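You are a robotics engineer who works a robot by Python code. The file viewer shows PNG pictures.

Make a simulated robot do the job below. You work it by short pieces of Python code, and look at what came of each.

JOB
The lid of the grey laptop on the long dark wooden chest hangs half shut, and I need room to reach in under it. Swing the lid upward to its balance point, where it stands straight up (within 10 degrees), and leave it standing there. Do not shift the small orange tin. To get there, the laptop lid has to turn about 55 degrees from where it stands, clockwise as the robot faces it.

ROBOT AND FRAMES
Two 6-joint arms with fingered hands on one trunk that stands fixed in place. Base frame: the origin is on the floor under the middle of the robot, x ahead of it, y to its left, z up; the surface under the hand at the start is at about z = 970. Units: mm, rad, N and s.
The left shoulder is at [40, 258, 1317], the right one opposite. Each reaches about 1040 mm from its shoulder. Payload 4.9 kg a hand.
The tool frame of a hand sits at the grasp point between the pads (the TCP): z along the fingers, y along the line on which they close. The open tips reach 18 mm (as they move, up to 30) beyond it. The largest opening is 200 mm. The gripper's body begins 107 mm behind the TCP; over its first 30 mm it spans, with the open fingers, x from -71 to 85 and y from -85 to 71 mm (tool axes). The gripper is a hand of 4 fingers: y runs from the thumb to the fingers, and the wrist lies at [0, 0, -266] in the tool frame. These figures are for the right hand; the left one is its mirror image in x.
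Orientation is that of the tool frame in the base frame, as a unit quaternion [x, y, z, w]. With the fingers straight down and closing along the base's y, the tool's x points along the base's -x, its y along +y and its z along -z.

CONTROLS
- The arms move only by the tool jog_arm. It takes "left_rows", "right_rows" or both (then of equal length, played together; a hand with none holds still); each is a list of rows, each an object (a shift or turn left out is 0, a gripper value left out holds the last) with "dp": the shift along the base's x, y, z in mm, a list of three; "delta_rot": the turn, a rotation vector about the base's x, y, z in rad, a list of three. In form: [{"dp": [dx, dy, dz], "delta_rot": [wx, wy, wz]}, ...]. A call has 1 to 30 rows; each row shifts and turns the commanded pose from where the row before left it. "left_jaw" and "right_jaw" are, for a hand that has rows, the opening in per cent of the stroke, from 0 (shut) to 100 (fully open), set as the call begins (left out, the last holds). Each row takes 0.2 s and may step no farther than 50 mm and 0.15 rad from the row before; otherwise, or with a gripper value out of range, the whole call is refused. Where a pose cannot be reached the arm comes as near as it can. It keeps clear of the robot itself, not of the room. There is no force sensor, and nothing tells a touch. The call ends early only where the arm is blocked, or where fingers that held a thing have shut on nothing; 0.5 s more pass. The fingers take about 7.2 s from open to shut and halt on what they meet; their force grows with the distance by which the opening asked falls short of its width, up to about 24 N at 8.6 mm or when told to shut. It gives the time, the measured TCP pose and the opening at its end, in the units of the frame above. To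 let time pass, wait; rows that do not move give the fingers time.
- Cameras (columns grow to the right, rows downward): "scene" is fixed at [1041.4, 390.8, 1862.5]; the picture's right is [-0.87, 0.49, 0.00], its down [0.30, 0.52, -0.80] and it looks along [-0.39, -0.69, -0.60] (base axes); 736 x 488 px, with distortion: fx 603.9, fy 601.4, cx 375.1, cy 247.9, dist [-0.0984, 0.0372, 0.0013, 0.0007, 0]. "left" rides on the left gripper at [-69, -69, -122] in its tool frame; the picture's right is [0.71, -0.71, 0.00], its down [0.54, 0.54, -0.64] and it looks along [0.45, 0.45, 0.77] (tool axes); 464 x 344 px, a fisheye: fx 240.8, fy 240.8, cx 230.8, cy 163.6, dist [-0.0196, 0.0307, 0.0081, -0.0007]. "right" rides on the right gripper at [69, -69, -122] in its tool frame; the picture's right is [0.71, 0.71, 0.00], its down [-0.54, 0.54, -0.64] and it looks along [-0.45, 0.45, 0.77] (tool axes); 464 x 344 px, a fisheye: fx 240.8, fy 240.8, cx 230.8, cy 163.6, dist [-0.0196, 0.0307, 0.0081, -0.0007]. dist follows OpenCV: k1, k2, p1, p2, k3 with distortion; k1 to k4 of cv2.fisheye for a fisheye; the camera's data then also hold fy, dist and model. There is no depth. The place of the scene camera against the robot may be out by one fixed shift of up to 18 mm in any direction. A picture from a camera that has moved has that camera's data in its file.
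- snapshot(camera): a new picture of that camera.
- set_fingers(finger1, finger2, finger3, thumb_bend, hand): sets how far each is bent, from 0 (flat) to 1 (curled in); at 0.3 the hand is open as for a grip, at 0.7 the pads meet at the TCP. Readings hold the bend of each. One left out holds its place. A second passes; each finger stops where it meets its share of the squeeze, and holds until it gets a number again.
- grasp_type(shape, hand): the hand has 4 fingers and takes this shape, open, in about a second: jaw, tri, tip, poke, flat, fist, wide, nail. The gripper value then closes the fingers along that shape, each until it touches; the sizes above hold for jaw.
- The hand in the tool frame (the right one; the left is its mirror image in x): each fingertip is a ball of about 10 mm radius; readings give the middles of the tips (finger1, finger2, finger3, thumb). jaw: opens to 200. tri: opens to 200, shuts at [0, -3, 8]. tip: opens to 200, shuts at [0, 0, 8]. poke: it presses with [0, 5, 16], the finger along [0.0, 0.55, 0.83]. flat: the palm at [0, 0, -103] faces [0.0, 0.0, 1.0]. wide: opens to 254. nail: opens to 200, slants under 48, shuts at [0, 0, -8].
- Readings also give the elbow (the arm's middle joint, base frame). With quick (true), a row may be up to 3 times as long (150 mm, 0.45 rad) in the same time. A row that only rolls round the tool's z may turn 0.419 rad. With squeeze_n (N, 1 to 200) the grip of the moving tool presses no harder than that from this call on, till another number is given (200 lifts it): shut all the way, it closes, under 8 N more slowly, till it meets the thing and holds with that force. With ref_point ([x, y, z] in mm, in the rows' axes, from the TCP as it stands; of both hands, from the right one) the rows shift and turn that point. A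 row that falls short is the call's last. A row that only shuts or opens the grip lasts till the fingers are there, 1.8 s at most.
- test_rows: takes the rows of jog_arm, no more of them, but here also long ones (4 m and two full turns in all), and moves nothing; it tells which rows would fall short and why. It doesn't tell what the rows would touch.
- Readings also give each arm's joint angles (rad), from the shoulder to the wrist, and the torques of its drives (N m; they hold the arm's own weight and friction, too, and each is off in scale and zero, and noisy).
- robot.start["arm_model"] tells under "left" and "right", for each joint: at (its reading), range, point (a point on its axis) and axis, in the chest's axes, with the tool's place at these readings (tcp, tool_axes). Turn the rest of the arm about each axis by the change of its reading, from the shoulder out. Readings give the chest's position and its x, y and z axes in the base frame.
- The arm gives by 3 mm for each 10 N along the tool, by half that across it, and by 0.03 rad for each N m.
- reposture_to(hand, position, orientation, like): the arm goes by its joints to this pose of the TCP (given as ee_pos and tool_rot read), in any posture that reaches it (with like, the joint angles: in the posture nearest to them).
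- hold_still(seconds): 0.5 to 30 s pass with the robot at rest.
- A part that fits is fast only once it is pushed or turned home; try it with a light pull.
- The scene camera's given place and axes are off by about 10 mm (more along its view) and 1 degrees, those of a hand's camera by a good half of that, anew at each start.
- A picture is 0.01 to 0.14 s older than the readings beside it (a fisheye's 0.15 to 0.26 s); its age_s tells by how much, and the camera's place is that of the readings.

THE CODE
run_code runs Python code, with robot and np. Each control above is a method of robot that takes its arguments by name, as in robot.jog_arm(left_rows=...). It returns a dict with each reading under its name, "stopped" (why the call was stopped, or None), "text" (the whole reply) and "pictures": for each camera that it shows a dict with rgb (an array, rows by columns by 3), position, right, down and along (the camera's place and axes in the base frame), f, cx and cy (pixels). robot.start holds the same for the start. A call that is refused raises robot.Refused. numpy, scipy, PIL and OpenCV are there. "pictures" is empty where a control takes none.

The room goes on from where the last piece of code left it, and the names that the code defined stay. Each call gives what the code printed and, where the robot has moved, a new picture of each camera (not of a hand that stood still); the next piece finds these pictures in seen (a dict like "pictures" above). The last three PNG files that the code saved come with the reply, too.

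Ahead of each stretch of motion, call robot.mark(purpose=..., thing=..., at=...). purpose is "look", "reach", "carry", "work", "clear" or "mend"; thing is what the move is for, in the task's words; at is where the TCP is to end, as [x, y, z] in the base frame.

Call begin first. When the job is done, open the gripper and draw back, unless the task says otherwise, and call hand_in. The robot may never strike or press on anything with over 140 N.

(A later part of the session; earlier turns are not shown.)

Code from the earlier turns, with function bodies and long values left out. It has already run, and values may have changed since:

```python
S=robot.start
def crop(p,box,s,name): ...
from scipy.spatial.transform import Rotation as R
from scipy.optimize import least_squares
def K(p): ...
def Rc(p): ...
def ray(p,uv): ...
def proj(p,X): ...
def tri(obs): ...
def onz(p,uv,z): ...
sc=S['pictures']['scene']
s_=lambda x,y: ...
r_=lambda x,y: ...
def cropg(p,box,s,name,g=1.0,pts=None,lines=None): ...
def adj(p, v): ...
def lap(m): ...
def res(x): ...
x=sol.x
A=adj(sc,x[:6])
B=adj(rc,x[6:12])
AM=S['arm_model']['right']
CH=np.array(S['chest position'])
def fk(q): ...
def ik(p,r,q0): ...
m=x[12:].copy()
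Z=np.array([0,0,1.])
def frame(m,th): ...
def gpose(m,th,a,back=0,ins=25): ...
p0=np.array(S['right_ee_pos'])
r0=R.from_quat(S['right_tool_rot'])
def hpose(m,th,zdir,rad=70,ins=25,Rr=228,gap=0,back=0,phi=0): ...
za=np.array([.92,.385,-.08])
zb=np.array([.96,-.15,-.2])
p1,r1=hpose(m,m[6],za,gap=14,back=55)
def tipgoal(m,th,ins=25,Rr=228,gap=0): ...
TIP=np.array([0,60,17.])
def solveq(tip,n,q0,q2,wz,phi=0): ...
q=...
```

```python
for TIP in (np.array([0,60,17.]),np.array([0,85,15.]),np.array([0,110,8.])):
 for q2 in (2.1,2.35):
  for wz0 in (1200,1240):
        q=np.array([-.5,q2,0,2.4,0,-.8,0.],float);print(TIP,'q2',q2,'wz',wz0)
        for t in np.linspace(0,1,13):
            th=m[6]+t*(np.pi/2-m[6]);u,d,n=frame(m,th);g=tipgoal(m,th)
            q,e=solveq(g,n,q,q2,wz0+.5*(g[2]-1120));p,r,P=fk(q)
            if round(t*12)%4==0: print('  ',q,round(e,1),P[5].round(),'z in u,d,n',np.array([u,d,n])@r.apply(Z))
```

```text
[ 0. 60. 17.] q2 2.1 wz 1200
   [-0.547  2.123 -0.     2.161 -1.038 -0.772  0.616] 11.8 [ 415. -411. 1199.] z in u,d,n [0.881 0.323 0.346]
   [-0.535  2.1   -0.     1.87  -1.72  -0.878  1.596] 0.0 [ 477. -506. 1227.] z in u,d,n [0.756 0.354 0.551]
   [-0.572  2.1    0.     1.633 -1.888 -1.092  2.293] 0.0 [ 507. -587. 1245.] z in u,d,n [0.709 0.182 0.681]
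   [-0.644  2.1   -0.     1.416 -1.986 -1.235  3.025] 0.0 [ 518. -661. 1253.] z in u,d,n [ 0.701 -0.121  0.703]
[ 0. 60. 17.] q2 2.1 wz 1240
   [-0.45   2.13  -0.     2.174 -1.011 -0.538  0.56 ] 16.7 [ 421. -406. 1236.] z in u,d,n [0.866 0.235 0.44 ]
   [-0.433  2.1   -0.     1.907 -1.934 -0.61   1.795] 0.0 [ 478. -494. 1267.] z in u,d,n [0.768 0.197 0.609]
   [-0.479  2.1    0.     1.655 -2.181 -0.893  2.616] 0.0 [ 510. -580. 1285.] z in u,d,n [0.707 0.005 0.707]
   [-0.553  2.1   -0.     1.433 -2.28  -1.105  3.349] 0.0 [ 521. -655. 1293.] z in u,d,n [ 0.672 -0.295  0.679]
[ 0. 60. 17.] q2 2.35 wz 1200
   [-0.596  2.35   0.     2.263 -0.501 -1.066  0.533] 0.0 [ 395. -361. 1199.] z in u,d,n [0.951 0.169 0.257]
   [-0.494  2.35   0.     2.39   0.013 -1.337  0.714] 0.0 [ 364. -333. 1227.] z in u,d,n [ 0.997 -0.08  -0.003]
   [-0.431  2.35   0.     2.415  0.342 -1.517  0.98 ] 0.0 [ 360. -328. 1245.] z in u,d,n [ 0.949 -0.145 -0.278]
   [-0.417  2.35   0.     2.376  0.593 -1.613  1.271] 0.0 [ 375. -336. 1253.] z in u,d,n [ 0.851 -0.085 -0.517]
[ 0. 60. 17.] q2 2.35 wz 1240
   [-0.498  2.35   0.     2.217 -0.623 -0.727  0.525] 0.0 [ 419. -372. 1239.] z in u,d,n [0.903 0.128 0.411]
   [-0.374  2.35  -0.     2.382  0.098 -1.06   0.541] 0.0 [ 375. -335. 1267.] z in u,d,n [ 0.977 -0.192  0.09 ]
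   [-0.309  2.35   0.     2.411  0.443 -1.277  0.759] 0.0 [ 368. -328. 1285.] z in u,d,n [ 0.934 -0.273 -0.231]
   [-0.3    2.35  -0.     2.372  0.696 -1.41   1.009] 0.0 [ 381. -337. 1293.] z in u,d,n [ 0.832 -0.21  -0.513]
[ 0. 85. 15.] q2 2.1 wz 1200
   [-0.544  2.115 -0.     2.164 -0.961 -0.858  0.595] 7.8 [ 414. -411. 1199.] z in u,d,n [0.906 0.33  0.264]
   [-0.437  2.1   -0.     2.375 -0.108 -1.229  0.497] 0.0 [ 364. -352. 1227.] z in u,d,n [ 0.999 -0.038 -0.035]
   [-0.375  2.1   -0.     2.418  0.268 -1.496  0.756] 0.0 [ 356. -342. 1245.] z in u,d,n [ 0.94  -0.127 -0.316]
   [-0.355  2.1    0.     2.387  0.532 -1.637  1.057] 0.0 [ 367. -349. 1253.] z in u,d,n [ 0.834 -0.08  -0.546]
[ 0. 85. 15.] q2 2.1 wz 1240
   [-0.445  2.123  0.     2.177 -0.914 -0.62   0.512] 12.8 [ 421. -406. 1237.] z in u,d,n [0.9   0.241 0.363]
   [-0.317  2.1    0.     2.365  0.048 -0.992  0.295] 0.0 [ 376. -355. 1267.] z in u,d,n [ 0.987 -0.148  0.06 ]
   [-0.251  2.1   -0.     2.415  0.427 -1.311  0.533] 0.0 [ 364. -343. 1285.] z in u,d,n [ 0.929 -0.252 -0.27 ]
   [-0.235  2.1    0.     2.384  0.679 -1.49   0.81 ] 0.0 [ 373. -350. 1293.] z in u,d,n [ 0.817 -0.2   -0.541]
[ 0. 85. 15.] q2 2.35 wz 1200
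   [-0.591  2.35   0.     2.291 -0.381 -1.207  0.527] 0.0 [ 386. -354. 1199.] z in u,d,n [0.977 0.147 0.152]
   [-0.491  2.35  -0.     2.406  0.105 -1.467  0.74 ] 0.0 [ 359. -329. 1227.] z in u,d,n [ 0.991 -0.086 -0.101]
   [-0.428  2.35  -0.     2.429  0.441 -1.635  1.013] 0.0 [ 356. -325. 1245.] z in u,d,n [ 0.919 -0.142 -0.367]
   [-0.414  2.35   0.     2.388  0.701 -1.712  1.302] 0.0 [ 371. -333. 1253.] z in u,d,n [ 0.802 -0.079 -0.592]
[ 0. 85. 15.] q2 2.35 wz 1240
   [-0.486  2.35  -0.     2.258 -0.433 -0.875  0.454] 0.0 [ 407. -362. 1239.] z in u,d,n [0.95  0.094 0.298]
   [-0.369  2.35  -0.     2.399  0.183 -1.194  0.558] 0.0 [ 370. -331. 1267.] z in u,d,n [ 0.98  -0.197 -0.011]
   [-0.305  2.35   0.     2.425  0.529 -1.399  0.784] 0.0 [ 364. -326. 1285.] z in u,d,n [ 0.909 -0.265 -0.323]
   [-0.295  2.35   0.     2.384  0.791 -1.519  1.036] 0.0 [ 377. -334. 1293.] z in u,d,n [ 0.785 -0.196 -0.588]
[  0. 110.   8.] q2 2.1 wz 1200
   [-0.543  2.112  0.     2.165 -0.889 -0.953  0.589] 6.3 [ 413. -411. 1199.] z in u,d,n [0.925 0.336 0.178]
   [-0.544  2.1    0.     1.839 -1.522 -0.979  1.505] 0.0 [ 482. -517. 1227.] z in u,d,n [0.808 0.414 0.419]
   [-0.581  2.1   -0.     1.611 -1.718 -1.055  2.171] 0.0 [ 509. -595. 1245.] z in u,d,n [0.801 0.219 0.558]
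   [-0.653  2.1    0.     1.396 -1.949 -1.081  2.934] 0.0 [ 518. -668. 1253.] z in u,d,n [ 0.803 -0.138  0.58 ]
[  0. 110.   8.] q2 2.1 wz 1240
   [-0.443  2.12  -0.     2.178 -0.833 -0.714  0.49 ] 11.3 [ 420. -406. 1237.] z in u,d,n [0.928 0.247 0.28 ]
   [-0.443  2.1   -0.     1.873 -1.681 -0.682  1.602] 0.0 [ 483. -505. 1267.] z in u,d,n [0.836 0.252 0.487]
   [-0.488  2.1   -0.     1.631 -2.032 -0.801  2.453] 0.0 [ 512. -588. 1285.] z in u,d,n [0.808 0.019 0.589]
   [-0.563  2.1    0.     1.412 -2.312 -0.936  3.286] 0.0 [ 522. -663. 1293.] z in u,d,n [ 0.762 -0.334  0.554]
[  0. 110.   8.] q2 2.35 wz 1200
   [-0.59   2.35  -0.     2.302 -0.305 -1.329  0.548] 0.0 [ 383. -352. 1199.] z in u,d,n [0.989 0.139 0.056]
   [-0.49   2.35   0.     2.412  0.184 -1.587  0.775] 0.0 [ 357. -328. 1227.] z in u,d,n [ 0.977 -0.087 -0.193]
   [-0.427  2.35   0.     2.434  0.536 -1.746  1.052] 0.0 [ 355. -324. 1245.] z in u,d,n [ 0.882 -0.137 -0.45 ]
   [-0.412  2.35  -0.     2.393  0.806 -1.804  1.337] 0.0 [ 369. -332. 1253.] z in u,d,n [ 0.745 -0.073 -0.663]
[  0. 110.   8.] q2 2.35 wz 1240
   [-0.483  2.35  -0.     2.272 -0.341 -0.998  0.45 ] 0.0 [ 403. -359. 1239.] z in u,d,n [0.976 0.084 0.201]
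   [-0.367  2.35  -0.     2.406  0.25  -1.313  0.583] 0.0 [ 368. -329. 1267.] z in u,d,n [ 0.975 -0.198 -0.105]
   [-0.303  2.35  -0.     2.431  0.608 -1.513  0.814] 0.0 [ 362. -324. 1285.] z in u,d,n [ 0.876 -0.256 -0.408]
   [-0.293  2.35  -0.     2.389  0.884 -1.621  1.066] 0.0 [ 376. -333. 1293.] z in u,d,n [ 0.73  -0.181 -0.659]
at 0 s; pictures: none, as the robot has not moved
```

```python
TIP=np.array([0,80,15.])
def handpts(rad):
    P=[]
    k=(110-rad)/110
    chain=np.array([[55,-112],[92-45*k,-58+12*k],[104-85*k,-20+22*k],[rad,8+25*k]])
    for e in ([1,0],[0,1],[-1,0],[0,-1]):
        for a,b in zip(chain[:-1],chain[1:]):
            for c in np.linspace(a,b,5): P.append([e[0]*c[0],e[1]*c[0],c[1],11])
    for a in np.linspace(0,2*np.pi,12,endpoint=False): P.append([52*np.cos(a),52*np.sin(a),-130,25])
    P+= [[69,-69,-122,25],[0,0,-180,45],[0,0,-225,55],[0,0,-266,65]]
    return np.array(P)
def dbox(X,o,ax,lo,hi):
    c=(X-o)@np.array(ax).T;return np.linalg.norm(np.maximum(0,np.maximum(np.array(lo)-c,c-np.array(hi))),axis=1)
wn=np.array([-.445,.896,0])
def clear(p,r,th,rad):
    Hp=handpts(rad);X=p+r.apply(Hp[:,:3]);u,d0,n0=frame(m,m[6]);H=m[:3]+3.5*n0
    lid=(dbox(X,H,frame(m,th),[0,0,-3.5],[m[4],m[5],3.5])-Hp[:,3]).min()
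    bl=(dbox(X,np.array([454,-341,970]),[[.89,.45,0],[-.45,.89,0],Z],[-62,-48,0],[62,48,92])-Hp[:,3]).min()
    w=((X-[795,-556,0])@wn-Hp[:,3]).min()
    return np.round([lid,bl,w])
u,d,n=frame(m,m[6]);qs=np.array(S['right_joint angles'])
for ins,Rr,gap,wz in [(-35,232,5,1215),(-10,230,12,1205),(24,228,12,1195),(24,228,0,1200)]:
    q,e=solveq(tipgoal(m,m[6],ins,Rr,gap),n,np.array([-.6,2.35,0,2.45,-.1,-1.3,.4]),2.35,wz);p,r,P=fk(q)
    print(q,round(e,1),p.round(),P[5].round(),np.array([u,d,n])@r.apply(Z),clear(p,r,m[6],80),clear(p,r,m[6],110))
    if ins==-35: qpre=q
for t in np.linspace(0,1,11):
    p,r,P=fk(qs+t*(qpre-qs));print(p.round(),P[3].round(),P[5].round(),clear(p,r,m[6],110))
ppre,rpre,_=fk(qpre)
print(robot.test_rows(right_rows=[{'dp':list(ppre-p0),'delta_rot':list((rpre*r0.inv()).as_rotvec())}])['text'])
```

```text
[-0.519  2.35   0.     2.526 -0.002 -1.397  0.382] 0.0 [ 576. -273. 1183.] [ 315. -306. 1215.] [ 0.992 -0.037  0.12 ] [ 27.  61. 274.] [ 52.  58. 255.]
[-0.558  2.35  -0.     2.421 -0.188 -1.268  0.42 ] 0.0 [ 605. -269. 1176.] [ 347. -326. 1205.] [0.985 0.047 0.165] [ 13.  52. 252.] [ 40.  52. 244.]
[-0.61   2.35   0.     2.25  -0.514 -1.115  0.563] 0.0 [ 644. -266. 1176.] [ 397. -364. 1195.] [0.955 0.192 0.225] [  6.  47. 216.] [ 29.  47. 216.]
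[-0.59   2.35  -0.     2.288 -0.4   -1.176  0.523] 0.0 [ 640. -274. 1185.] [ 387. -355. 1200.] [0.973 0.148 0.174] [ -4.  54. 220.] [ 20.  54. 220.]
[ 459. -522. 1352.] [  60. -514. 1591.] [ 459. -522. 1618.] [290. 274.  88.]
[ 507. -496. 1303.] [  76. -515. 1588.] [ 474. -499. 1567.] [230. 223.  75.]
[ 550. -455. 1259.] [  91. -516. 1585.] [ 482. -475. 1515.] [172. 164.  81.]
[ 585. -406. 1224.] [ 106. -517. 1580.] [ 482. -451. 1465.] [118. 116. 107.]
[ 609. -357. 1198.] [ 120. -518. 1575.] [ 475. -428. 1416.] [ 72.  75. 142.]
[ 625. -313. 1183.] [ 134. -519. 1569.] [ 461. -405. 1370.] [ 42.  53. 177.]
[ 633. -281. 1175.] [ 148. -520. 1563.] [ 441. -383. 1329.] [ 16.  62. 201.]
[ 632. -262. 1173.] [ 161. -521. 1555.] [ 416. -362. 1292.] [ -1.  66. 221.]
[ 622. -257. 1174.] [ 174. -522. 1547.] [ 385. -342. 1260.] [  3.  62. 238.]
[ 604. -262. 1177.] [ 187. -523. 1538.] [ 351. -323. 1234.] [ 21.  57. 255.]
[ 576. -273. 1183.] [ 198. -524. 1529.] [ 315. -306. 1215.] [ 52.  58. 255.]
right hand would fall short: row 1 (row 1: joint 3 at its end (1 is at the shoulder); short by 123.0 mm and 0.733 rad; no clear posture reaches the last pose from here; it does with the tool turned by [0.0, -0.209, -0.157] rad about the base axes)
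right fingertips at the last pose, as now bent (base frame): [[587.0, -361.0, 1120.0], [565.0, -211.0, 1095.0], [580.0, -183.0, 1246.0], [602.0, -334.0, 1272.0]]
at 0 s; pictures: scene
```

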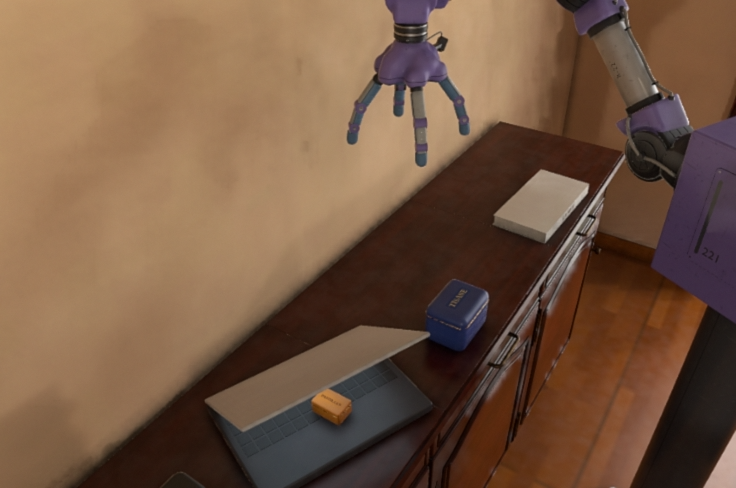

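```python
def tr(p,r):
    return robot.test_rows(right_rows=[{'dp':list(p-p0),'delta_rot':list((r*r0.inv()).as_rotvec())}])['text'].split('\n')[0]
u,d,n=frame(m,m[6])
for ins,Rr,gap,wz in [(-22,290,-80,1280),(-22,280,-45,1250),(-20,272,-13,1225),(-10,258,10,1205),(8,242,15,1195),(24,228,10,1190)]:
    q,e=solveq(tipgoal(m,m[6],ins,Rr,gap),n,np.array([-.6,2.35,0,2.45,-.1,-1.3,.4]),2.35,wz);p,r,P=fk(q)
    print(q,round(e,1),p.round(),P[5].round(),np.array([u,d,n])@r.apply(Z),clear(p,r,m[6],80),clear(p,r,m[6],110))
    if gap==-80: qpre=q;print(tr(p,r))
for t in np.linspace(0,1,11):
    p,r,P=fk(qs+t*(qpre-qs));print(p.round(),P[3].round(),P[5].round(),clear(p,r,m[6],110))
for t in np.linspace(0,1,9):
    th=m[6]+t*(np.pi/2-m[6]);u,d,n=frame(m,th);g=tipgoal(m,th,24+10*t)
    q,e=solveq(g,n,q,2.35-.2*t,1200+.6*(g[2]-1120));p,r,P=fk(q)
    print('  ',q,round(e,1),P[5].round(),np.array([u,d,n])@r.apply(Z),clear(p,r,th,80))
    if t in (0,.5,1): print(tr(p,r))
```

```text
[-0.276  2.35   0.     2.575  0.098 -1.379  0.341] 0.0 [ 579. -274. 1285.] [ 314. -297. 1280.] [ 1.     0.012 -0.014] [ 63. 144. 271.] [ 43. 144. 251.]
right hand would fall short: row 1 (row 1: joint 3 at its end (1 is at the shoulder); short by 101.0 mm and 0.733 rad; no clear posture reaches the last pose from here; it does with the tool turned by [0.017, -0.262, 0.052] rad about the base axes)
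[-0.391  2.35  -0.     2.544 -0.022 -1.394  0.391] 0.0 [ 582. -263. 1251.] [ 319. -303. 1250.] [0.998 0.055 0.036] [ 31. 112. 278.] [ 26. 112. 259.]
[-0.485  2.35  -0.     2.493 -0.164 -1.355  0.428] 0.0 [ 588. -251. 1220.] [ 329. -312. 1225.] [0.989 0.11  0.099] [ 14.  84. 275.] [ 31.  84. 265.]
[-0.559  2.35   0.     2.412 -0.313 -1.276  0.469] 0.0 [ 603. -247. 1194.] [ 350. -328. 1205.] [0.974 0.157 0.162] [ 11.  61. 260.] [ 42.  61. 260.]
[-0.6    2.35   0.     2.321 -0.435 -1.197  0.523] 0.0 [ 624. -255. 1181.] [ 376. -348. 1195.] [0.962 0.188 0.197] [ 12.  49. 238.] [ 37.  49. 238.]
[-0.623  2.35  -0.     2.257 -0.492 -1.168  0.568] 0.0 [ 641. -268. 1177.] [ 393. -362. 1190.] [0.961 0.195 0.198] [  5.  45. 217.] [ 28.  45. 217.]
[ 459. -522. 1352.] [  60. -514. 1591.] [ 459. -522. 1618.] [290. 274.  88.]
[ 505. -492. 1313.] [  69. -515. 1589.] [ 468. -497. 1576.] [237. 229.  79.]
[ 548. -447. 1280.] [  78. -516. 1587.] [ 471. -472. 1534.] [185. 177.  89.]
[ 583. -395. 1258.] [  86. -517. 1584.] [ 468. -447. 1492.] [136. 138. 117.]
[ 609. -344. 1247.] [  95. -518. 1582.] [ 460. -423. 1453.] [ 96. 107. 153.]
[ 626. -300. 1245.] [ 103. -519. 1579.] [ 447. -399. 1415.] [ 72. 100. 189.]
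[ 634. -269. 1250.] [ 111. -520. 1576.] [ 428. -376. 1381.] [ 61. 120. 211.]
[ 634. -253. 1259.] [ 119. -521. 1572.] [ 405. -354. 1349.] [ 60. 135. 229.]
[ 625. -251. 1268.] [ 127. -522. 1569.] [ 378. -333. 1322.] [ 60. 143. 245.]
[ 607. -260. 1276.] [ 135. -523. 1565.] [ 348. -315. 1299.] [ 49. 146. 260.]
[ 579. -274. 1285.] [ 143. -524. 1561.] [ 314. -297. 1280.] [ 43. 144. 251.]
   [-0.592  2.35   0.     2.288 -0.4   -1.182  0.525] 0.0 [ 387. -355. 1199.] [0.974 0.15  0.172] [ -4.  53. 220.]
right hand would fall short: row 1 (row 1: the arm can't take that pose from this posture; short by 128.0 mm and 0.785 rad; another posture of the arm reaches the last pose)
   [-0.54   2.325  0.     2.336 -0.222 -1.239  0.562] 0.0 [ 376. -346. 1212.] [0.994 0.043 0.098] [ -3.  69. 216.]
   [-0.493  2.3    0.     2.37  -0.069 -1.295  0.611] 0.0 [ 369. -341. 1225.] [ 0.999 -0.04   0.015] [ -1.  81. 208.]
   [-0.451  2.275  0.     2.392  0.065 -1.348  0.668] 0.0 [ 364. -338. 1235.] [ 0.992 -0.1   -0.077] [ -1.  91. 184.]
   [-0.415  2.25  -0.     2.403  0.184 -1.397  0.729] 0.0 [ 363. -337. 1245.] [ 0.975 -0.138 -0.171] [ -1. 100. 162.]
right hand would fall short: row 1 (row 1: joint 4 at its end (1 is at the shoulder); short by 62.0 mm and 0.419 rad; another posture of the arm reaches the last pose)
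   [-0.385  2.225  0.     2.404  0.29  -1.442  0.795] 0.0 [ 364. -338. 1252.] [ 0.951 -0.157 -0.266] [ -1. 106. 140.]
   [-0.363  2.2    0.     2.397  0.384 -1.48   0.865] 0.0 [ 366. -341. 1258.] [ 0.921 -0.157 -0.358] [ -1. 111. 121.]
   [-0.349  2.175 -0.     2.382  0.466 -1.511  0.939] 0.0 [ 371. -346. 1262.] [ 0.885 -0.142 -0.442] [ -1. 114. 102.]
   [-0.341  2.15  -0.     2.36   0.536 -1.531  1.019] 0.0 [ 378. -354. 1264.] [ 0.848 -0.114 -0.518] [ -1. 114.  85.]
right hand would fall short: row 1 (row 1: the arm can't take that pose from this posture; short by 85.0 mm and 0.611 rad; another posture of the arm reaches the last pose)
at 0 s; pictures: scene
```

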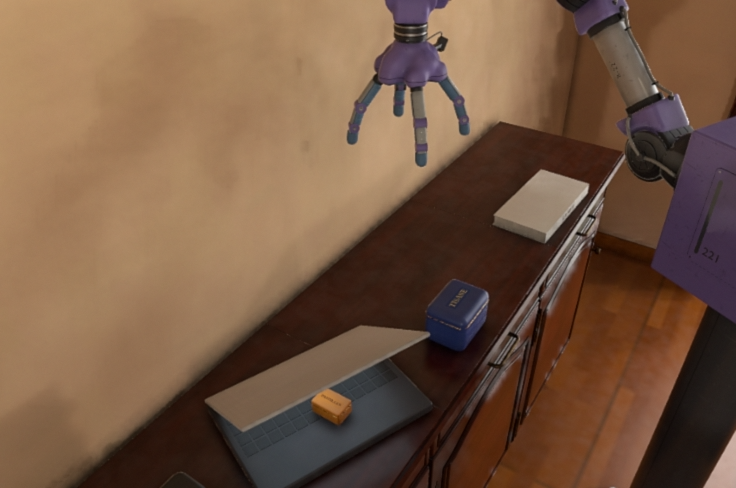

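```python
from scipy.interpolate import CubicSpline
u,d,n=frame(m,m[6]);WQ=[]
for ins,Rr,gap,wz,q2 in [(15,310,-75,1300,2.35),(5,300,-45,1262,2.35),(-8,282,-12,1228,2.35),(-6,260,13,1205,2.35),(9,242,17,1196,2.35),(24,228,10,1193,2.35)]:
    q,e=solveq(tipgoal(m,m[6],ins,Rr,gap),n,np.array([-.6,2.35,0,2.45,-.1,-1.3,.4]),q2,wz);p,r,P=fk(q);WQ.append(q)
    print(q,round(e,1),p.round(),P[5].round(),np.array([u,d,n])@r.apply(Z),clear(p,r,m[6],80),clear(p,r,m[6],110))
qpre=WQ[0];ppre,rpre,_=fk(qpre);print(tr(ppre,rpre));print(tr(*fk(WQ[2])[:2]))
for t in np.linspace(0,1,11):
    p,r,P=fk(qs+t*(qpre-qs));print(p.round(),P[3].round(),P[5].round(),clear(p,r,m[6],110))
```

```text
[-0.269  2.35  -0.     2.399 -0.257 -0.987  0.384] 0.0 [ 627. -252. 1293.] [ 373. -331. 1300.] [0.976 0.16  0.144] [ 67. 158. 247.] [ 47. 158. 246.]
[-0.378  2.35   0.     2.421 -0.292 -1.142  0.438] 0.0 [ 615. -244. 1263.] [ 362. -326. 1262.] [0.974 0.187 0.129] [ 39. 124. 257.] [ 29. 124. 257.]
[-0.482  2.35   0.     2.435 -0.302 -1.249  0.458] 0.0 [ 602. -241. 1226.] [ 350. -324. 1228.] [0.973 0.183 0.14 ] [ 14.  88. 266.] [ 28.  88. 266.]
[-0.562  2.35  -0.     2.384 -0.38  -1.226  0.486] 0.0 [ 608. -243. 1193.] [ 359. -334. 1205.] [0.964 0.187 0.188] [ 13.  60. 256.] [ 39.  60. 256.]
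[-0.598  2.35   0.     2.309 -0.464 -1.167  0.529] 0.0 [ 627. -254. 1179.] [ 380. -350. 1196.] [0.957 0.196 0.214] [ 14.  49. 236.] [ 35.  49. 236.]
[-0.615  2.35   0.     2.257 -0.492 -1.147  0.561] 0.0 [ 642. -268. 1177.] [ 394. -362. 1193.] [0.96  0.189 0.207] [  4.  46. 217.] [ 28.  46. 217.]
right hand would fall short: row 1 (row 1: joint 3, 4 at its end (1 is at the shoulder); short by 69.0 mm and 0.436 rad; another posture of the arm reaches the last pose)
right hand would fall short: row 1 (row 1: joint 3 at its end (1 is at the shoulder); short by 125.0 mm and 0.803 rad; another posture of the arm reaches the last pose)
[ 459. -522. 1352.] [  60. -514. 1591.] [ 459. -522. 1618.] [290. 274.  88.]
[ 502. -503. 1317.] [  69. -515. 1589.] [ 468. -502. 1581.] [245. 238.  73.]
[ 543. -471. 1288.] [  77. -516. 1587.] [ 473. -482. 1544.] [200. 194.  71.]
[ 579. -432. 1266.] [  86. -517. 1585.] [ 474. -461. 1508.] [157. 163.  86.]
[ 608. -388. 1251.] [  94. -518. 1582.] [ 470. -441. 1472.] [116. 137. 114.]
[ 629. -346. 1245.] [ 102. -519. 1579.] [ 463. -421. 1438.] [ 80. 119. 147.]
[ 643. -309. 1247.] [ 110. -520. 1576.] [ 451. -402. 1406.] [ 52. 125. 172.]
[ 650. -280. 1254.] [ 118. -521. 1573.] [ 437. -383. 1375.] [ 39. 145. 192.]
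[ 649. -261. 1266.] [ 126. -522. 1569.] [ 418. -365. 1347.] [ 40. 160. 211.]
[ 641. -252. 1279.] [ 134. -523. 1565.] [ 397. -347. 1322.] [ 44. 163. 229.]
[ 627. -252. 1293.] [ 141. -524. 1561.] [ 373. -331. 1300.] [ 47. 158. 246.]
at 0 s; pictures: scene
```

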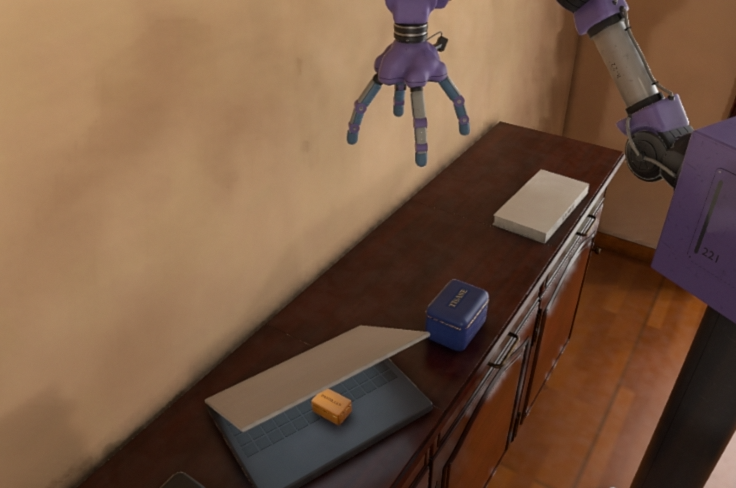

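```python
qpre,e=solveq(tipgoal(m,m[6],14,318,-95),n,WQ[0],2.35,1320);ppre,rpre,_=fk(qpre)
cl=np.min([clear(*fk(qs+t*(qpre-qs))[:2],m[6],110) for t in np.linspace(0,1,21)],0)
print(qpre,ppre,cl)
assert cl.min()>45 and qpre[3]<2.44
robot.mark(purpose='reach',thing='laptop lid',at=[float(v) for v in ppre])
o=robot.reposture_to(hand='right',position=[float(v) for v in ppre],orientation=[float(v) for v in rpre.as_quat()],like=[float(v) for v in qpre])
print(o['text'])
```

```text
[-0.201  2.35   0.     2.417 -0.176 -0.96   0.334] [ 624.301 -257.362 1314.016] [ 60. 126.  74.]
time_s: 5.6
left_ee_pos: [328.8, 363.2, 1351.5]
left_tool_rot: [0.0, 1.0, 0.0, 0.001]
left_grip_width: 199.8
left_shape: jaw
left_bend: [0.3, 0.3, 0.3, 0.3]
left_fingertips: [[-109.9, -0.4, 8.2], [0.0, 110.4, 8.4], [110.2, -0.2, 7.8], [0.2, -109.9, 8.2]]
left_joint angles: [0.422, 2.545, 0.0, 2.136, -1.115, 1.829, -1.84]
left_joint torques: [5.34, 8.66, -0.03, -13.3, -0.07, -0.01, -0.05]
left_elbow: [-56.7, 467.6, 1613.9]
right_ee_pos: [625.4, -256.3, 1313.6]
right_tool_rot: [-0.411, 0.586, -0.237, 0.657]
right_grip_width: 199.8
right_shape: jaw
right_bend: [0.3, 0.3, 0.3, 0.3]
right_fingertips: [[108.6, -0.4, 7.7], [-0.5, 108.7, 8.3], [-108.6, -0.9, 7.9], [-0.5, -109.6, 7.7]]
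right_joint angles: [-0.197, 2.344, 0.0, 2.416, -0.178, -0.951, 0.328]
right_joint torques: [13.2, 11.96, -0.78, -5.69, -0.57, -1.62, -0.3]
right_elbow: [121.1, -525.0, 1566.5]
chest position: [-0.1, 0.2, 1317.3]
chest axes: [[1.0, 0.0, 0.0], [0.0, 1.0, -0.0002], [0.0, 0.0002, 1.0]]
at 6 s; pictures: scene, right
```

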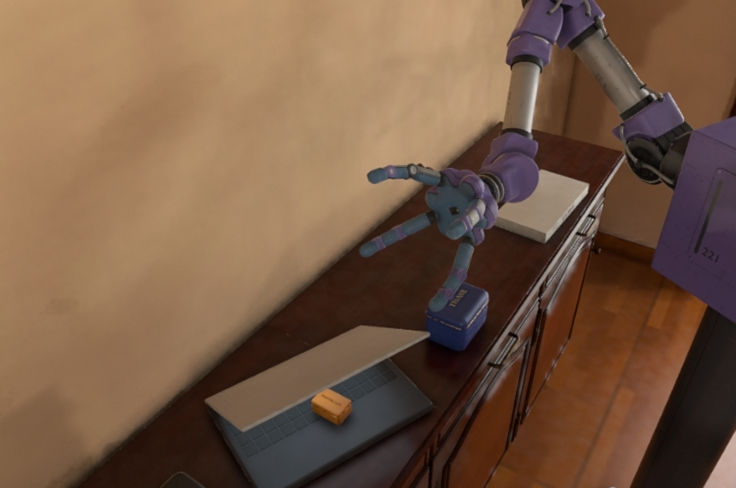

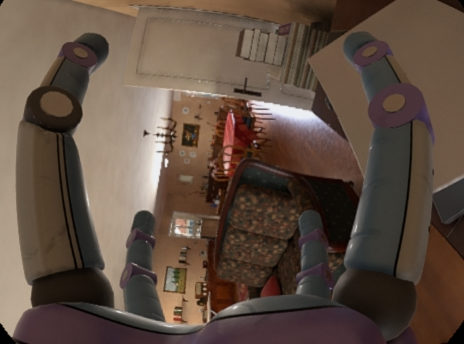

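```python
o1=o;s1=seen['scene'];c1=seen['right']
def pose(o): return np.array(o['right_ee_pos']),R.from_quat(o['right_tool_rot'])
def tipsof(o):
    p,r=pose(o);return p+r.apply(o['right_fingertips'])
def lidlines(m,th):
    u,d0,n0=frame(m,m[6]);H=m[:3]+3.5*n0;u,d,n=frame(m,th);a=H-3.5*n
    C=[a,a+m[4]*u,a+m[4]*u+m[5]*d,a+m[5]*d];return [(C[i],C[(i+1)%4]) for i in range(4)]
cropg(adj(s1,x[:6]),(330,140,530,340),5,'a.png',.7,tipsof(o1),lidlines(m,m[6]))
cropg(adj(c1,x[6:12]),(264,0,464,260),5,'b.png',.7,tipsof(o1),lidlines(m,m[6]))
```

```text
at 6 s; pictures: a.png, b.png
```

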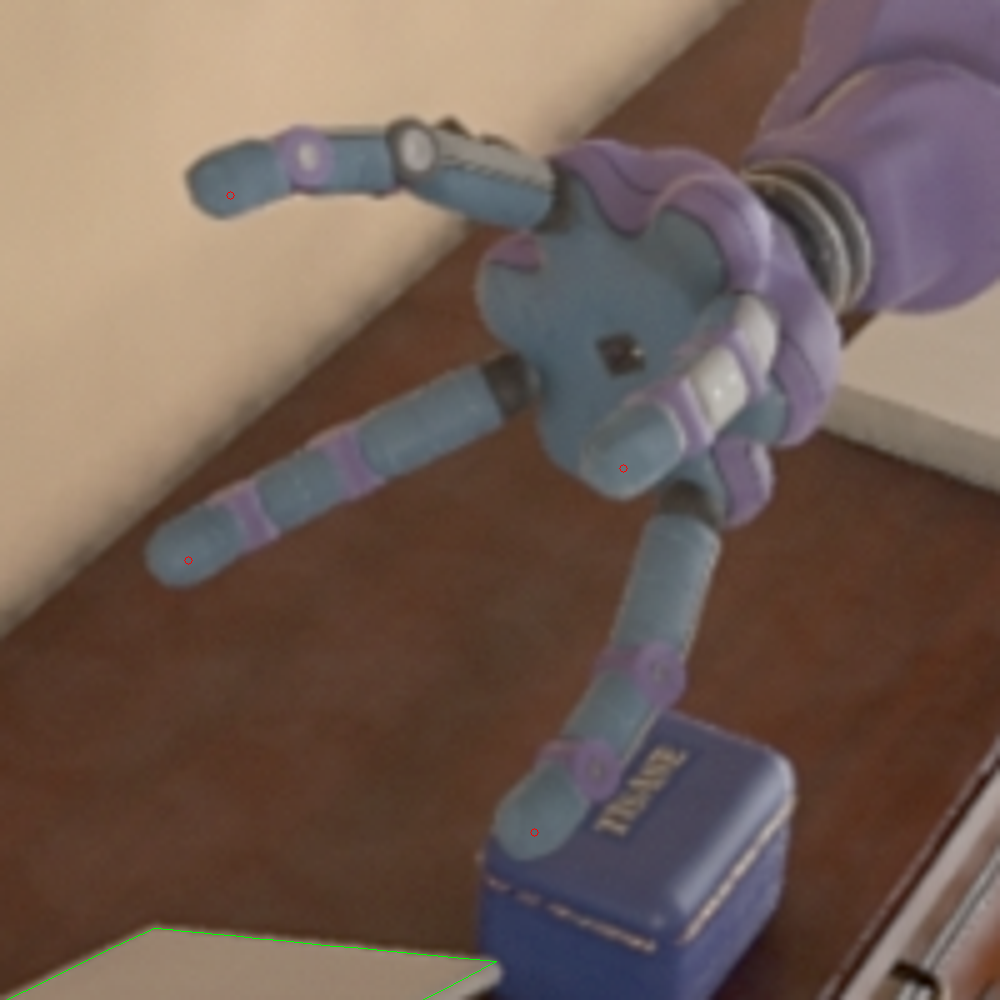

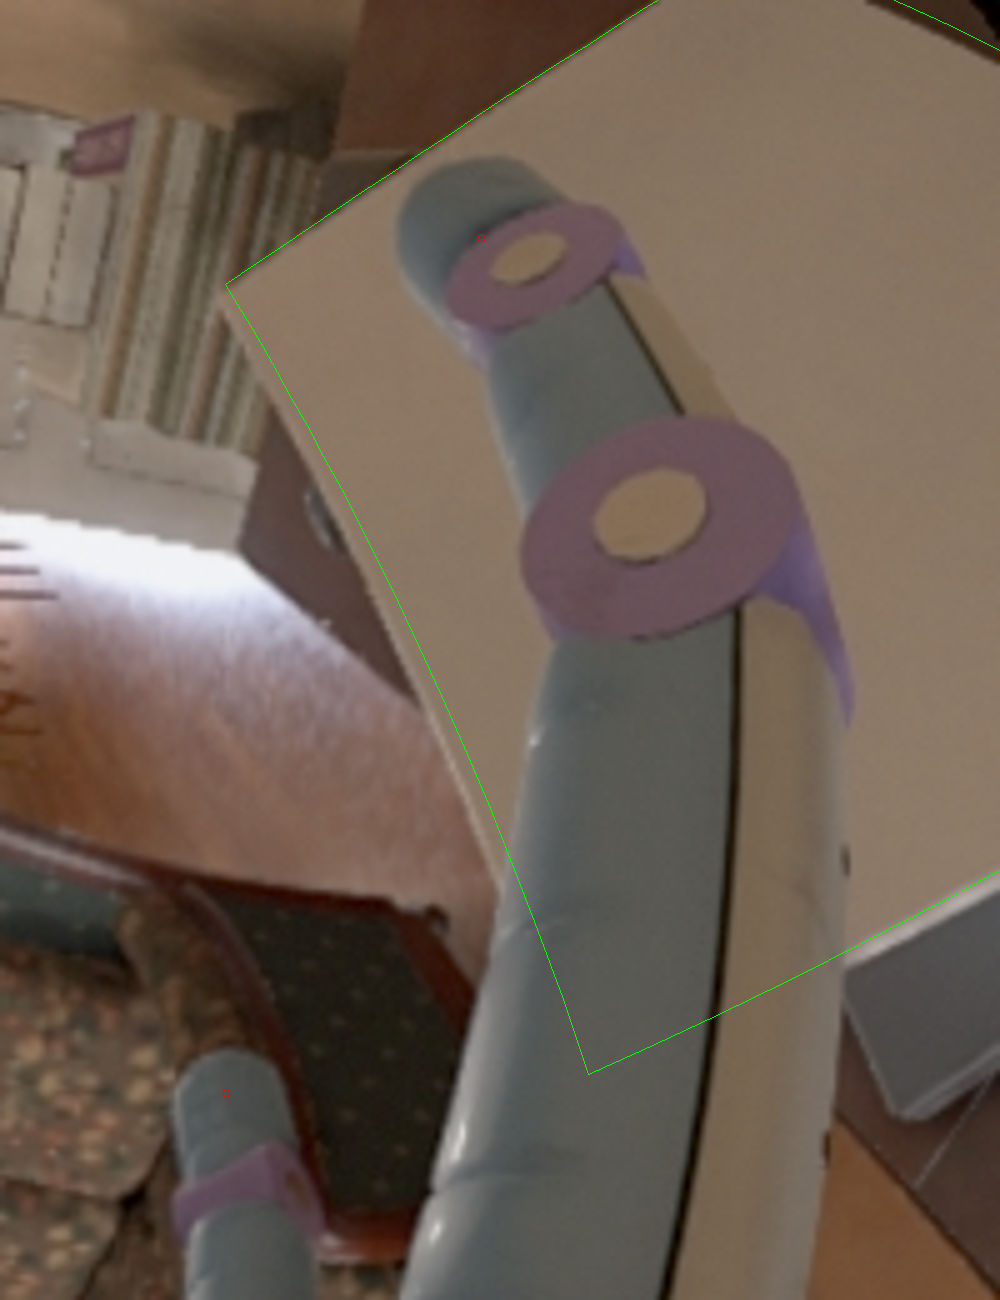

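```python
tip_s1=np.array([(180,555),(530,824),(622,461),(223,183)])/5+[329.5,139.5]
c_=lambda a,b:(263.5+a/5,b/5-.5)
edges=[(1,3,c_(660,2)),(1,3,c_(500,101)),(2,3,c_(362,560)),(2,3,c_(498,870)),(0,1,c_(868,1)),(0,1,c_(998,64)),(0,2,c_(850,948)),(0,2,c_(998,870))]
T1=tipsof(o1)
def res2(x):
    a=adj(sc,x[:6]);b=adj(c1,x[6:12]);P=lap(x[12:]);E=[]
    for i,j,uv in edges:
        oo,dd=ray(b,uv);nn=np.cross(P[i]-oo,P[j]-oo);E.append(240*dd@nn/np.linalg.norm(nn)/.7)
    return np.r_[res(x),((proj(a,T1)-tip_s1)/.7).ravel(),(proj(b,P[3])[0]-c_(222,292))/.7,E]
sol=least_squares(res2,x,x_scale='jac');x=sol.x;m=x[12:].copy()
print(x[:12],m,np.degrees(m[6]),np.abs(sol.fun).max());print(lap(m))
u,d,n=frame(m,m[6]);WQ=[qpre]
for ins,Rr,gap,wz in [(5,302,-48,1265),(-7,283,-12,1228),(-6,261,14,1204),(9,243,18,1195),(24,230,13,1190)]:
    q,e=solveq(tipgoal(m,m[6],ins,Rr,gap),n,WQ[-1],2.35,wz);WQ.append(q)
WP=np.array([fk(q)[0] for q in WQ]);sl=np.r_[0,np.cumsum(np.linalg.norm(np.diff(WP,axis=0),axis=1))]
cs=CubicSpline(sl/sl[-1],WQ,bc_type='natural')
def torows(poses):
    return [{'dp':[float(v) for v in b[0]-a[0]],'delta_rot':[float(v) for v in (b[1]*a[1].inv()).as_rotvec()]} for a,b in zip(poses[:-1],poses[1:])]
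ease=lambda t:.3*t+.7*(3*t*t-2*t**3)
poses=[pose(o1)]+[fk(cs(ease(t)))[:2] for t in np.linspace(0,1,16)[1:]]
for p,r in poses: print(p.round(),clear(p,r,m[6],80),clear(p,r,m[6],95),clear(p,r,m[6],110))
rows=torows(poses);print(robot.test_rows(right_rows=rows)['text'])
```

```text
[-3.769  0.246 24.069 -0.016  0.007 -0.013  0.582 -1.468  0.648 -0.002
 -0.012  0.001] [ 630.085 -422.581 1001.463    0.088  336.607  258.461    0.612  233.091
  -13.939] 35.06576045817448 2.0057570804747873
[[ 630.085 -422.581 1001.463]
 [ 965.395 -393.068 1001.463]
 [ 611.536 -211.847 1149.954]
 [ 946.846 -182.334 1149.954]
 [ 609.647 -190.388  987.525]]
[ 625. -256. 1314.] [ 87. 178. 248.] [ 75. 178. 248.] [ 65. 178. 243.]
[ 624. -256. 1309.] [ 82. 173. 248.] [ 71. 173. 248.] [ 60. 173. 244.]
[ 623. -253. 1302.] [ 75. 165. 250.] [ 64. 165. 250.] [ 54. 165. 246.]
[ 622. -250. 1293.] [ 66. 155. 252.] [ 55. 155. 252.] [ 46. 155. 250.]
[ 619. -246. 1281.] [ 55. 143. 254.] [ 46. 143. 254.] [ 38. 143. 254.]
[ 616. -242. 1269.] [ 44. 129. 258.] [ 36. 129. 258.] [ 32. 129. 258.]
[ 611. -239. 1255.] [ 33. 116. 261.] [ 28. 116. 261.] [ 27. 116. 261.]
[ 607. -238. 1241.] [ 22. 102. 264.] [ 22. 102. 264.] [ 25. 102. 264.]
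[ 604. -237. 1225.] [ 14.  87. 265.] [ 18.  87. 265.] [ 28.  87. 265.]
[ 604. -237. 1209.] [ 10.  73. 264.] [ 22.  73. 264.] [ 36.  73. 264.]
[ 608. -238. 1195.] [ 13.  62. 258.] [ 28.  62. 258.] [ 39.  62. 258.]
[ 616. -242. 1186.] [ 16.  54. 249.] [ 31.  54. 249.] [ 34.  54. 249.]
[ 625. -248. 1180.] [ 15.  49. 238.] [ 29.  49. 238.] [ 33.  49. 238.]
[ 634. -254. 1178.] [ 12.  47. 228.] [ 25.  47. 228.] [ 35.  47. 228.]
[ 640. -258. 1177.] [  9.  45. 221.] [ 21.  45. 221.] [ 33.  45. 221.]
[ 643. -261. 1176.] [  7.  45. 216.] [ 18.  45. 216.] [ 29.  45. 216.]
every row is in reach
right fingertips at the last pose, as now bent (base frame): [[683.0, -343.0, 1116.0], [621.0, -206.0, 1086.0], [616.0, -175.0, 1237.0], [678.0, -313.0, 1268.0]]
at 6 s; pictures: scene
```

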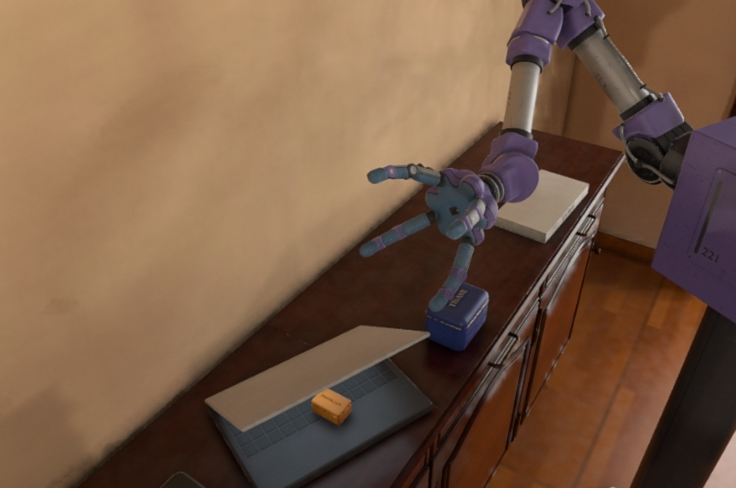

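```python
WQ=[qpre]
for ins,Rr,gap,wz in [(4,304,-48,1265),(-9,287,-12,1228),(-9,265,16,1204),(8,244,19,1195),(25,230,13,1190)]:
    q,e=solveq(tipgoal(m,m[6],ins,Rr,gap),n,WQ[-1],2.35,wz);WQ.append(q)
WP=np.array([fk(q)[0] for q in WQ]);sl=np.r_[0,np.cumsum(np.linalg.norm(np.diff(WP,axis=0),axis=1))]
cs=CubicSpline(sl/sl[-1],WQ,bc_type='natural')
poses=[(ppre,rpre)]+[fk(cs(ease(t)))[:2] for t in np.linspace(0,1,15)[1:]]
rows=torows(poses);t_=robot.test_rows(right_rows=rows)['text'];print(t_,[clear(p,r,m[6],80)[0] for p,r in poses])
assert 'every row is in reach' in t_
robot.mark(purpose='reach',thing='laptop lid',at=[float(v) for v in poses[-1][0]])
o2=robot.jog_arm(right_rows=rows,right_jaw=70);cmd=poses[-1];qc=WQ[-1]
print(o2['text']);print(cmd[0],(pose(o2)[1]*cmd[1].inv()).as_rotvec())
def inlid(X,th):
    u,d0,n0=frame(m,m[6]);return (X-m[:3]-3.5*n0)@np.array(frame(m,th)).T
print(inlid(tipsof(o2),m[6]))
```

```text
every row is in reach
right fingertips at the last pose, as now bent (base frame): [[686.0, -342.0, 1115.0], [623.0, -204.0, 1085.0], [618.0, -174.0, 1236.0], [682.0, -312.0, 1267.0]] [np.float64(87.0), np.float64(82.0), np.float64(74.0), np.float64(63.0), np.float64(52.0), np.float64(40.0), np.float64(29.0), np.float64(20.0), np.float64(15.0), np.float64(17.0), np.float64(19.0), np.float64(17.0), np.float64(13.0), np.float64(9.0), np.float64(6.0)]
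time_s: 8.8
left_ee_pos: [328.9, 363.0, 1351.5]
left_tool_rot: [0.0, 1.0, 0.0, 0.001]
left_grip_width: 199.9
left_shape: jaw
left_bend: [0.3, 0.3, 0.3, 0.3]
left_fingertips: [[-109.9, -0.4, 8.2], [0.0, 110.4, 8.4], [110.2, -0.2, 7.8], [0.2, -109.9, 8.2]]
left_joint angles: [0.422, 2.545, 0.0, 2.136, -1.115, 1.829, -1.84]
left_joint torques: [5.14, 8.85, 0.1, -13.23, 0.03, -0.06, -0.05]
left_elbow: [-56.7, 467.6, 1613.9]
right_ee_pos: [644.6, -260.9, 1176.2]
right_tool_rot: [-0.469, 0.556, -0.188, 0.66]
right_grip_width: 140.5
right_shape: jaw
right_bend: [0.42, 0.42, 0.42, 0.42]
right_fingertips: [[79.2, -0.3, 8.7], [-0.4, 80.1, 8.6], [-78.6, 0.7, 9.1], [0.4, -80.2, 9.3]]
right_joint angles: [-0.623, 2.346, 0.0, 2.227, -0.595, -1.11, 0.602]
right_joint torques: [17.36, 10.7, -0.81, -2.56, -0.2, -1.65, -0.35]
right_elbow: [219.0, -524.0, 1510.7]
right joints allow a turn about the tool's z of: [2.269, -3.491]
chest position: [0.0, 0.0, 1317.3]
chest axes: [[1.0, 0.0, -0.0001], [0.0, 1.0, -0.0001], [0.0001, 0.0001, 1.0]]
[ 644.792 -261.099 1176.145] [-0.002  0.006  0.   ]
[[  56.103  156.401  -52.939]
 [  18.271  229.013   25.142]
 [  18.002  309.533  -51.906]
 [  55.897  237.555 -130.449]]
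at 9 s; pictures: scene, right
```

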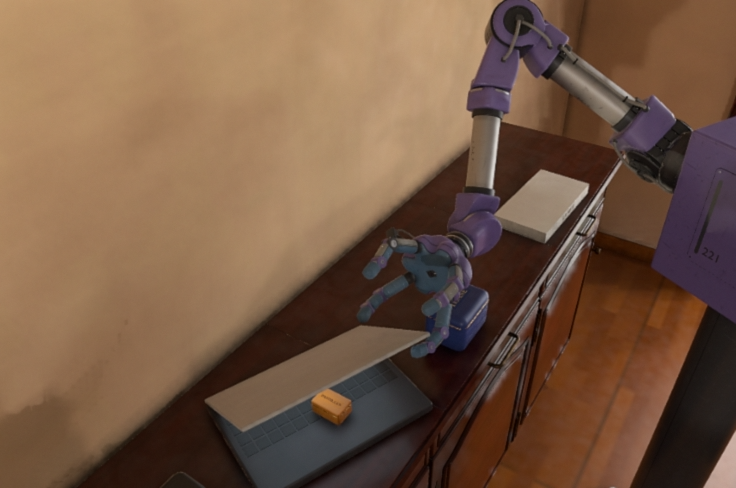

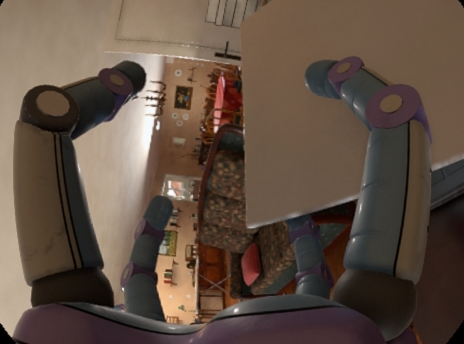

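```python
s2=seen['scene'];c2=seen['right'];TIP=np.array([0,80,8.6])
cropg(adj(s2,x[:6]),(330,220,510,400),5,'a.png',.7,tipsof(o2),lidlines(m,m[6]))
cropg(adj(c2,x[6:12]),(204,0,464,300),4,'b.png',.7,tipsof(o2),lidlines(m,m[6]))
LQ=[qc];q=qc;TH=[m[6]-13/230]
for t in np.linspace(0,1,9)[1:]:
    th=m[6]+t*(np.radians(89.5)-m[6]);u,d,n=frame(m,th);g=tipgoal(m,th,21+10*t,230)
    q,e=solveq(g,n,q,2.35-.17*t,1197+.6*(g[2]-1120));LQ.append(q);TH.append(th)
lcs=CubicSpline(TH,LQ)
ths=TH[0]+(TH[-1]-TH[0])*ease(np.linspace(0,1,23))
poses=[fk(lcs(t))[:2] for t in ths]
for t,(p,r) in zip(ths,poses): print(round(np.degrees(t),1),lcs(t),p.round(),inlid(p+r.apply(TIP),t).round(1),clear(p,r,t,80))
rows=torows(poses);print(robot.test_rows(right_rows=rows)['text'])
```

```text
31.8 [-0.629  2.35   0.     2.225 -0.593 -1.122  0.606] [ 645. -261. 1176.] [ 19.  229.5  12.1] [ -6.  45. 215.]
32.9 [-0.62   2.349  0.     2.236 -0.559 -1.132  0.597] [ 645. -264. 1179.] [ 19.5 229.7  12.3] [ -6.  48. 215.]
34.3 [-0.609  2.347  0.     2.251 -0.51  -1.147  0.588] [ 644. -268. 1183.] [ 20.2 229.9  12.7] [ -5.  51. 215.]
36.2 [-0.594  2.343 -0.     2.268 -0.451 -1.165  0.581] [ 644. -273. 1189.] [ 20.8 230.   13. ] [ -5.  56. 215.]
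38.5 [-0.576  2.338 -0.     2.288 -0.384 -1.188  0.581] [ 643. -281. 1194.] [ 21.5 230.   13.3] [ -4.  61. 215.]
41.1 [-0.557  2.331  0.     2.308 -0.311 -1.212  0.587] [ 642. -290. 1200.] [ 22.1 230.   13.5] [ -3.  66. 214.]
43.9 [-0.536  2.323  0.     2.327 -0.234 -1.239  0.601] [ 641. -300. 1206.] [ 22.6 230.   13.5] [ -2.  73. 212.]
47.0 [-0.515  2.313  0.     2.344 -0.158 -1.267  0.622] [ 639. -311. 1212.] [ 23.2 230.   13.5] [ -1.  78. 211.]
50.3 [-0.493  2.303  0.     2.36  -0.082 -1.296  0.647] [ 637. -324. 1218.] [ 23.8 230.   13.5] [ -1.  83. 204.]
53.6 [-0.473  2.292 -0.     2.372 -0.01  -1.326  0.675] [ 635. -336. 1224.] [ 24.4 230.   13.5] [ -1.  88. 192.]
57.1 [-0.453  2.281 -0.     2.382  0.06  -1.354  0.705] [ 633. -349. 1228.] [ 25.1 230.   13.5] [ -2.  93. 180.]
60.7 [-0.434  2.27  -0.     2.389  0.126 -1.382  0.738] [ 631. -363. 1233.] [ 25.7 230.   13.5] [ -2.  98. 168.]
64.2 [-0.418  2.259  0.     2.393  0.188 -1.408  0.772] [ 629. -376. 1236.] [ 26.4 230.   13.5] [ -2. 101. 156.]
67.7 [-0.403  2.248  0.     2.395  0.245 -1.432  0.806] [ 627. -389. 1239.] [ 27.  230.   13.5] [ -2. 105. 145.]
71.1 [-0.39   2.238 -0.     2.394  0.298 -1.453  0.841] [ 625. -402. 1240.] [ 27.6 230.   13.5] [ -3. 108. 135.]
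74.3 [-0.38   2.227 -0.     2.391  0.345 -1.473  0.876] [ 623. -414. 1241.] [ 28.2 230.   13.5] [ -3. 110. 125.]
77.4 [-0.372  2.218 -0.     2.386  0.387 -1.489  0.91 ] [ 622. -426. 1241.] [ 28.8 230.   13.5] [ -3. 112. 116.]
80.3 [-0.366  2.209  0.     2.38   0.424 -1.503  0.942] [ 620. -437. 1241.] [ 29.3 230.   13.5] [ -4. 113. 108.]
82.8 [-0.362  2.201  0.     2.374  0.456 -1.514  0.971] [ 619. -446. 1240.] [ 29.8 230.   13.5] [ -4. 114. 101.]
85.1 [-0.359  2.194  0.     2.368  0.482 -1.522  0.998] [ 618. -455. 1239.] [ 30.2 230.   13.5] [ -4. 114.  95.]
87.0 [-0.357  2.188  0.     2.362  0.502 -1.528  1.021] [ 618. -461. 1237.] [ 30.5 230.   13.5] [ -4. 114.  91.]
88.5 [-0.356  2.183 -0.     2.357  0.518 -1.532  1.039] [ 617. -467. 1236.] [ 30.8 230.   13.5] [ -4. 114.  87.]
89.5 [-0.355  2.18  -0.     2.353  0.529 -1.535  1.051] [ 617. -470. 1235.] [ 31.  230.   13.5] [ -4. 114.  84.]
every row is in reach
right fingertips at the last pose, as now bent (base frame): [[615.0, -476.0, 1156.0], [660.0, -403.0, 1228.0], [635.0, -473.0, 1313.0], [590.0, -546.0, 1240.0]]
at 9 s; pictures: scene, a.png, b.png
```

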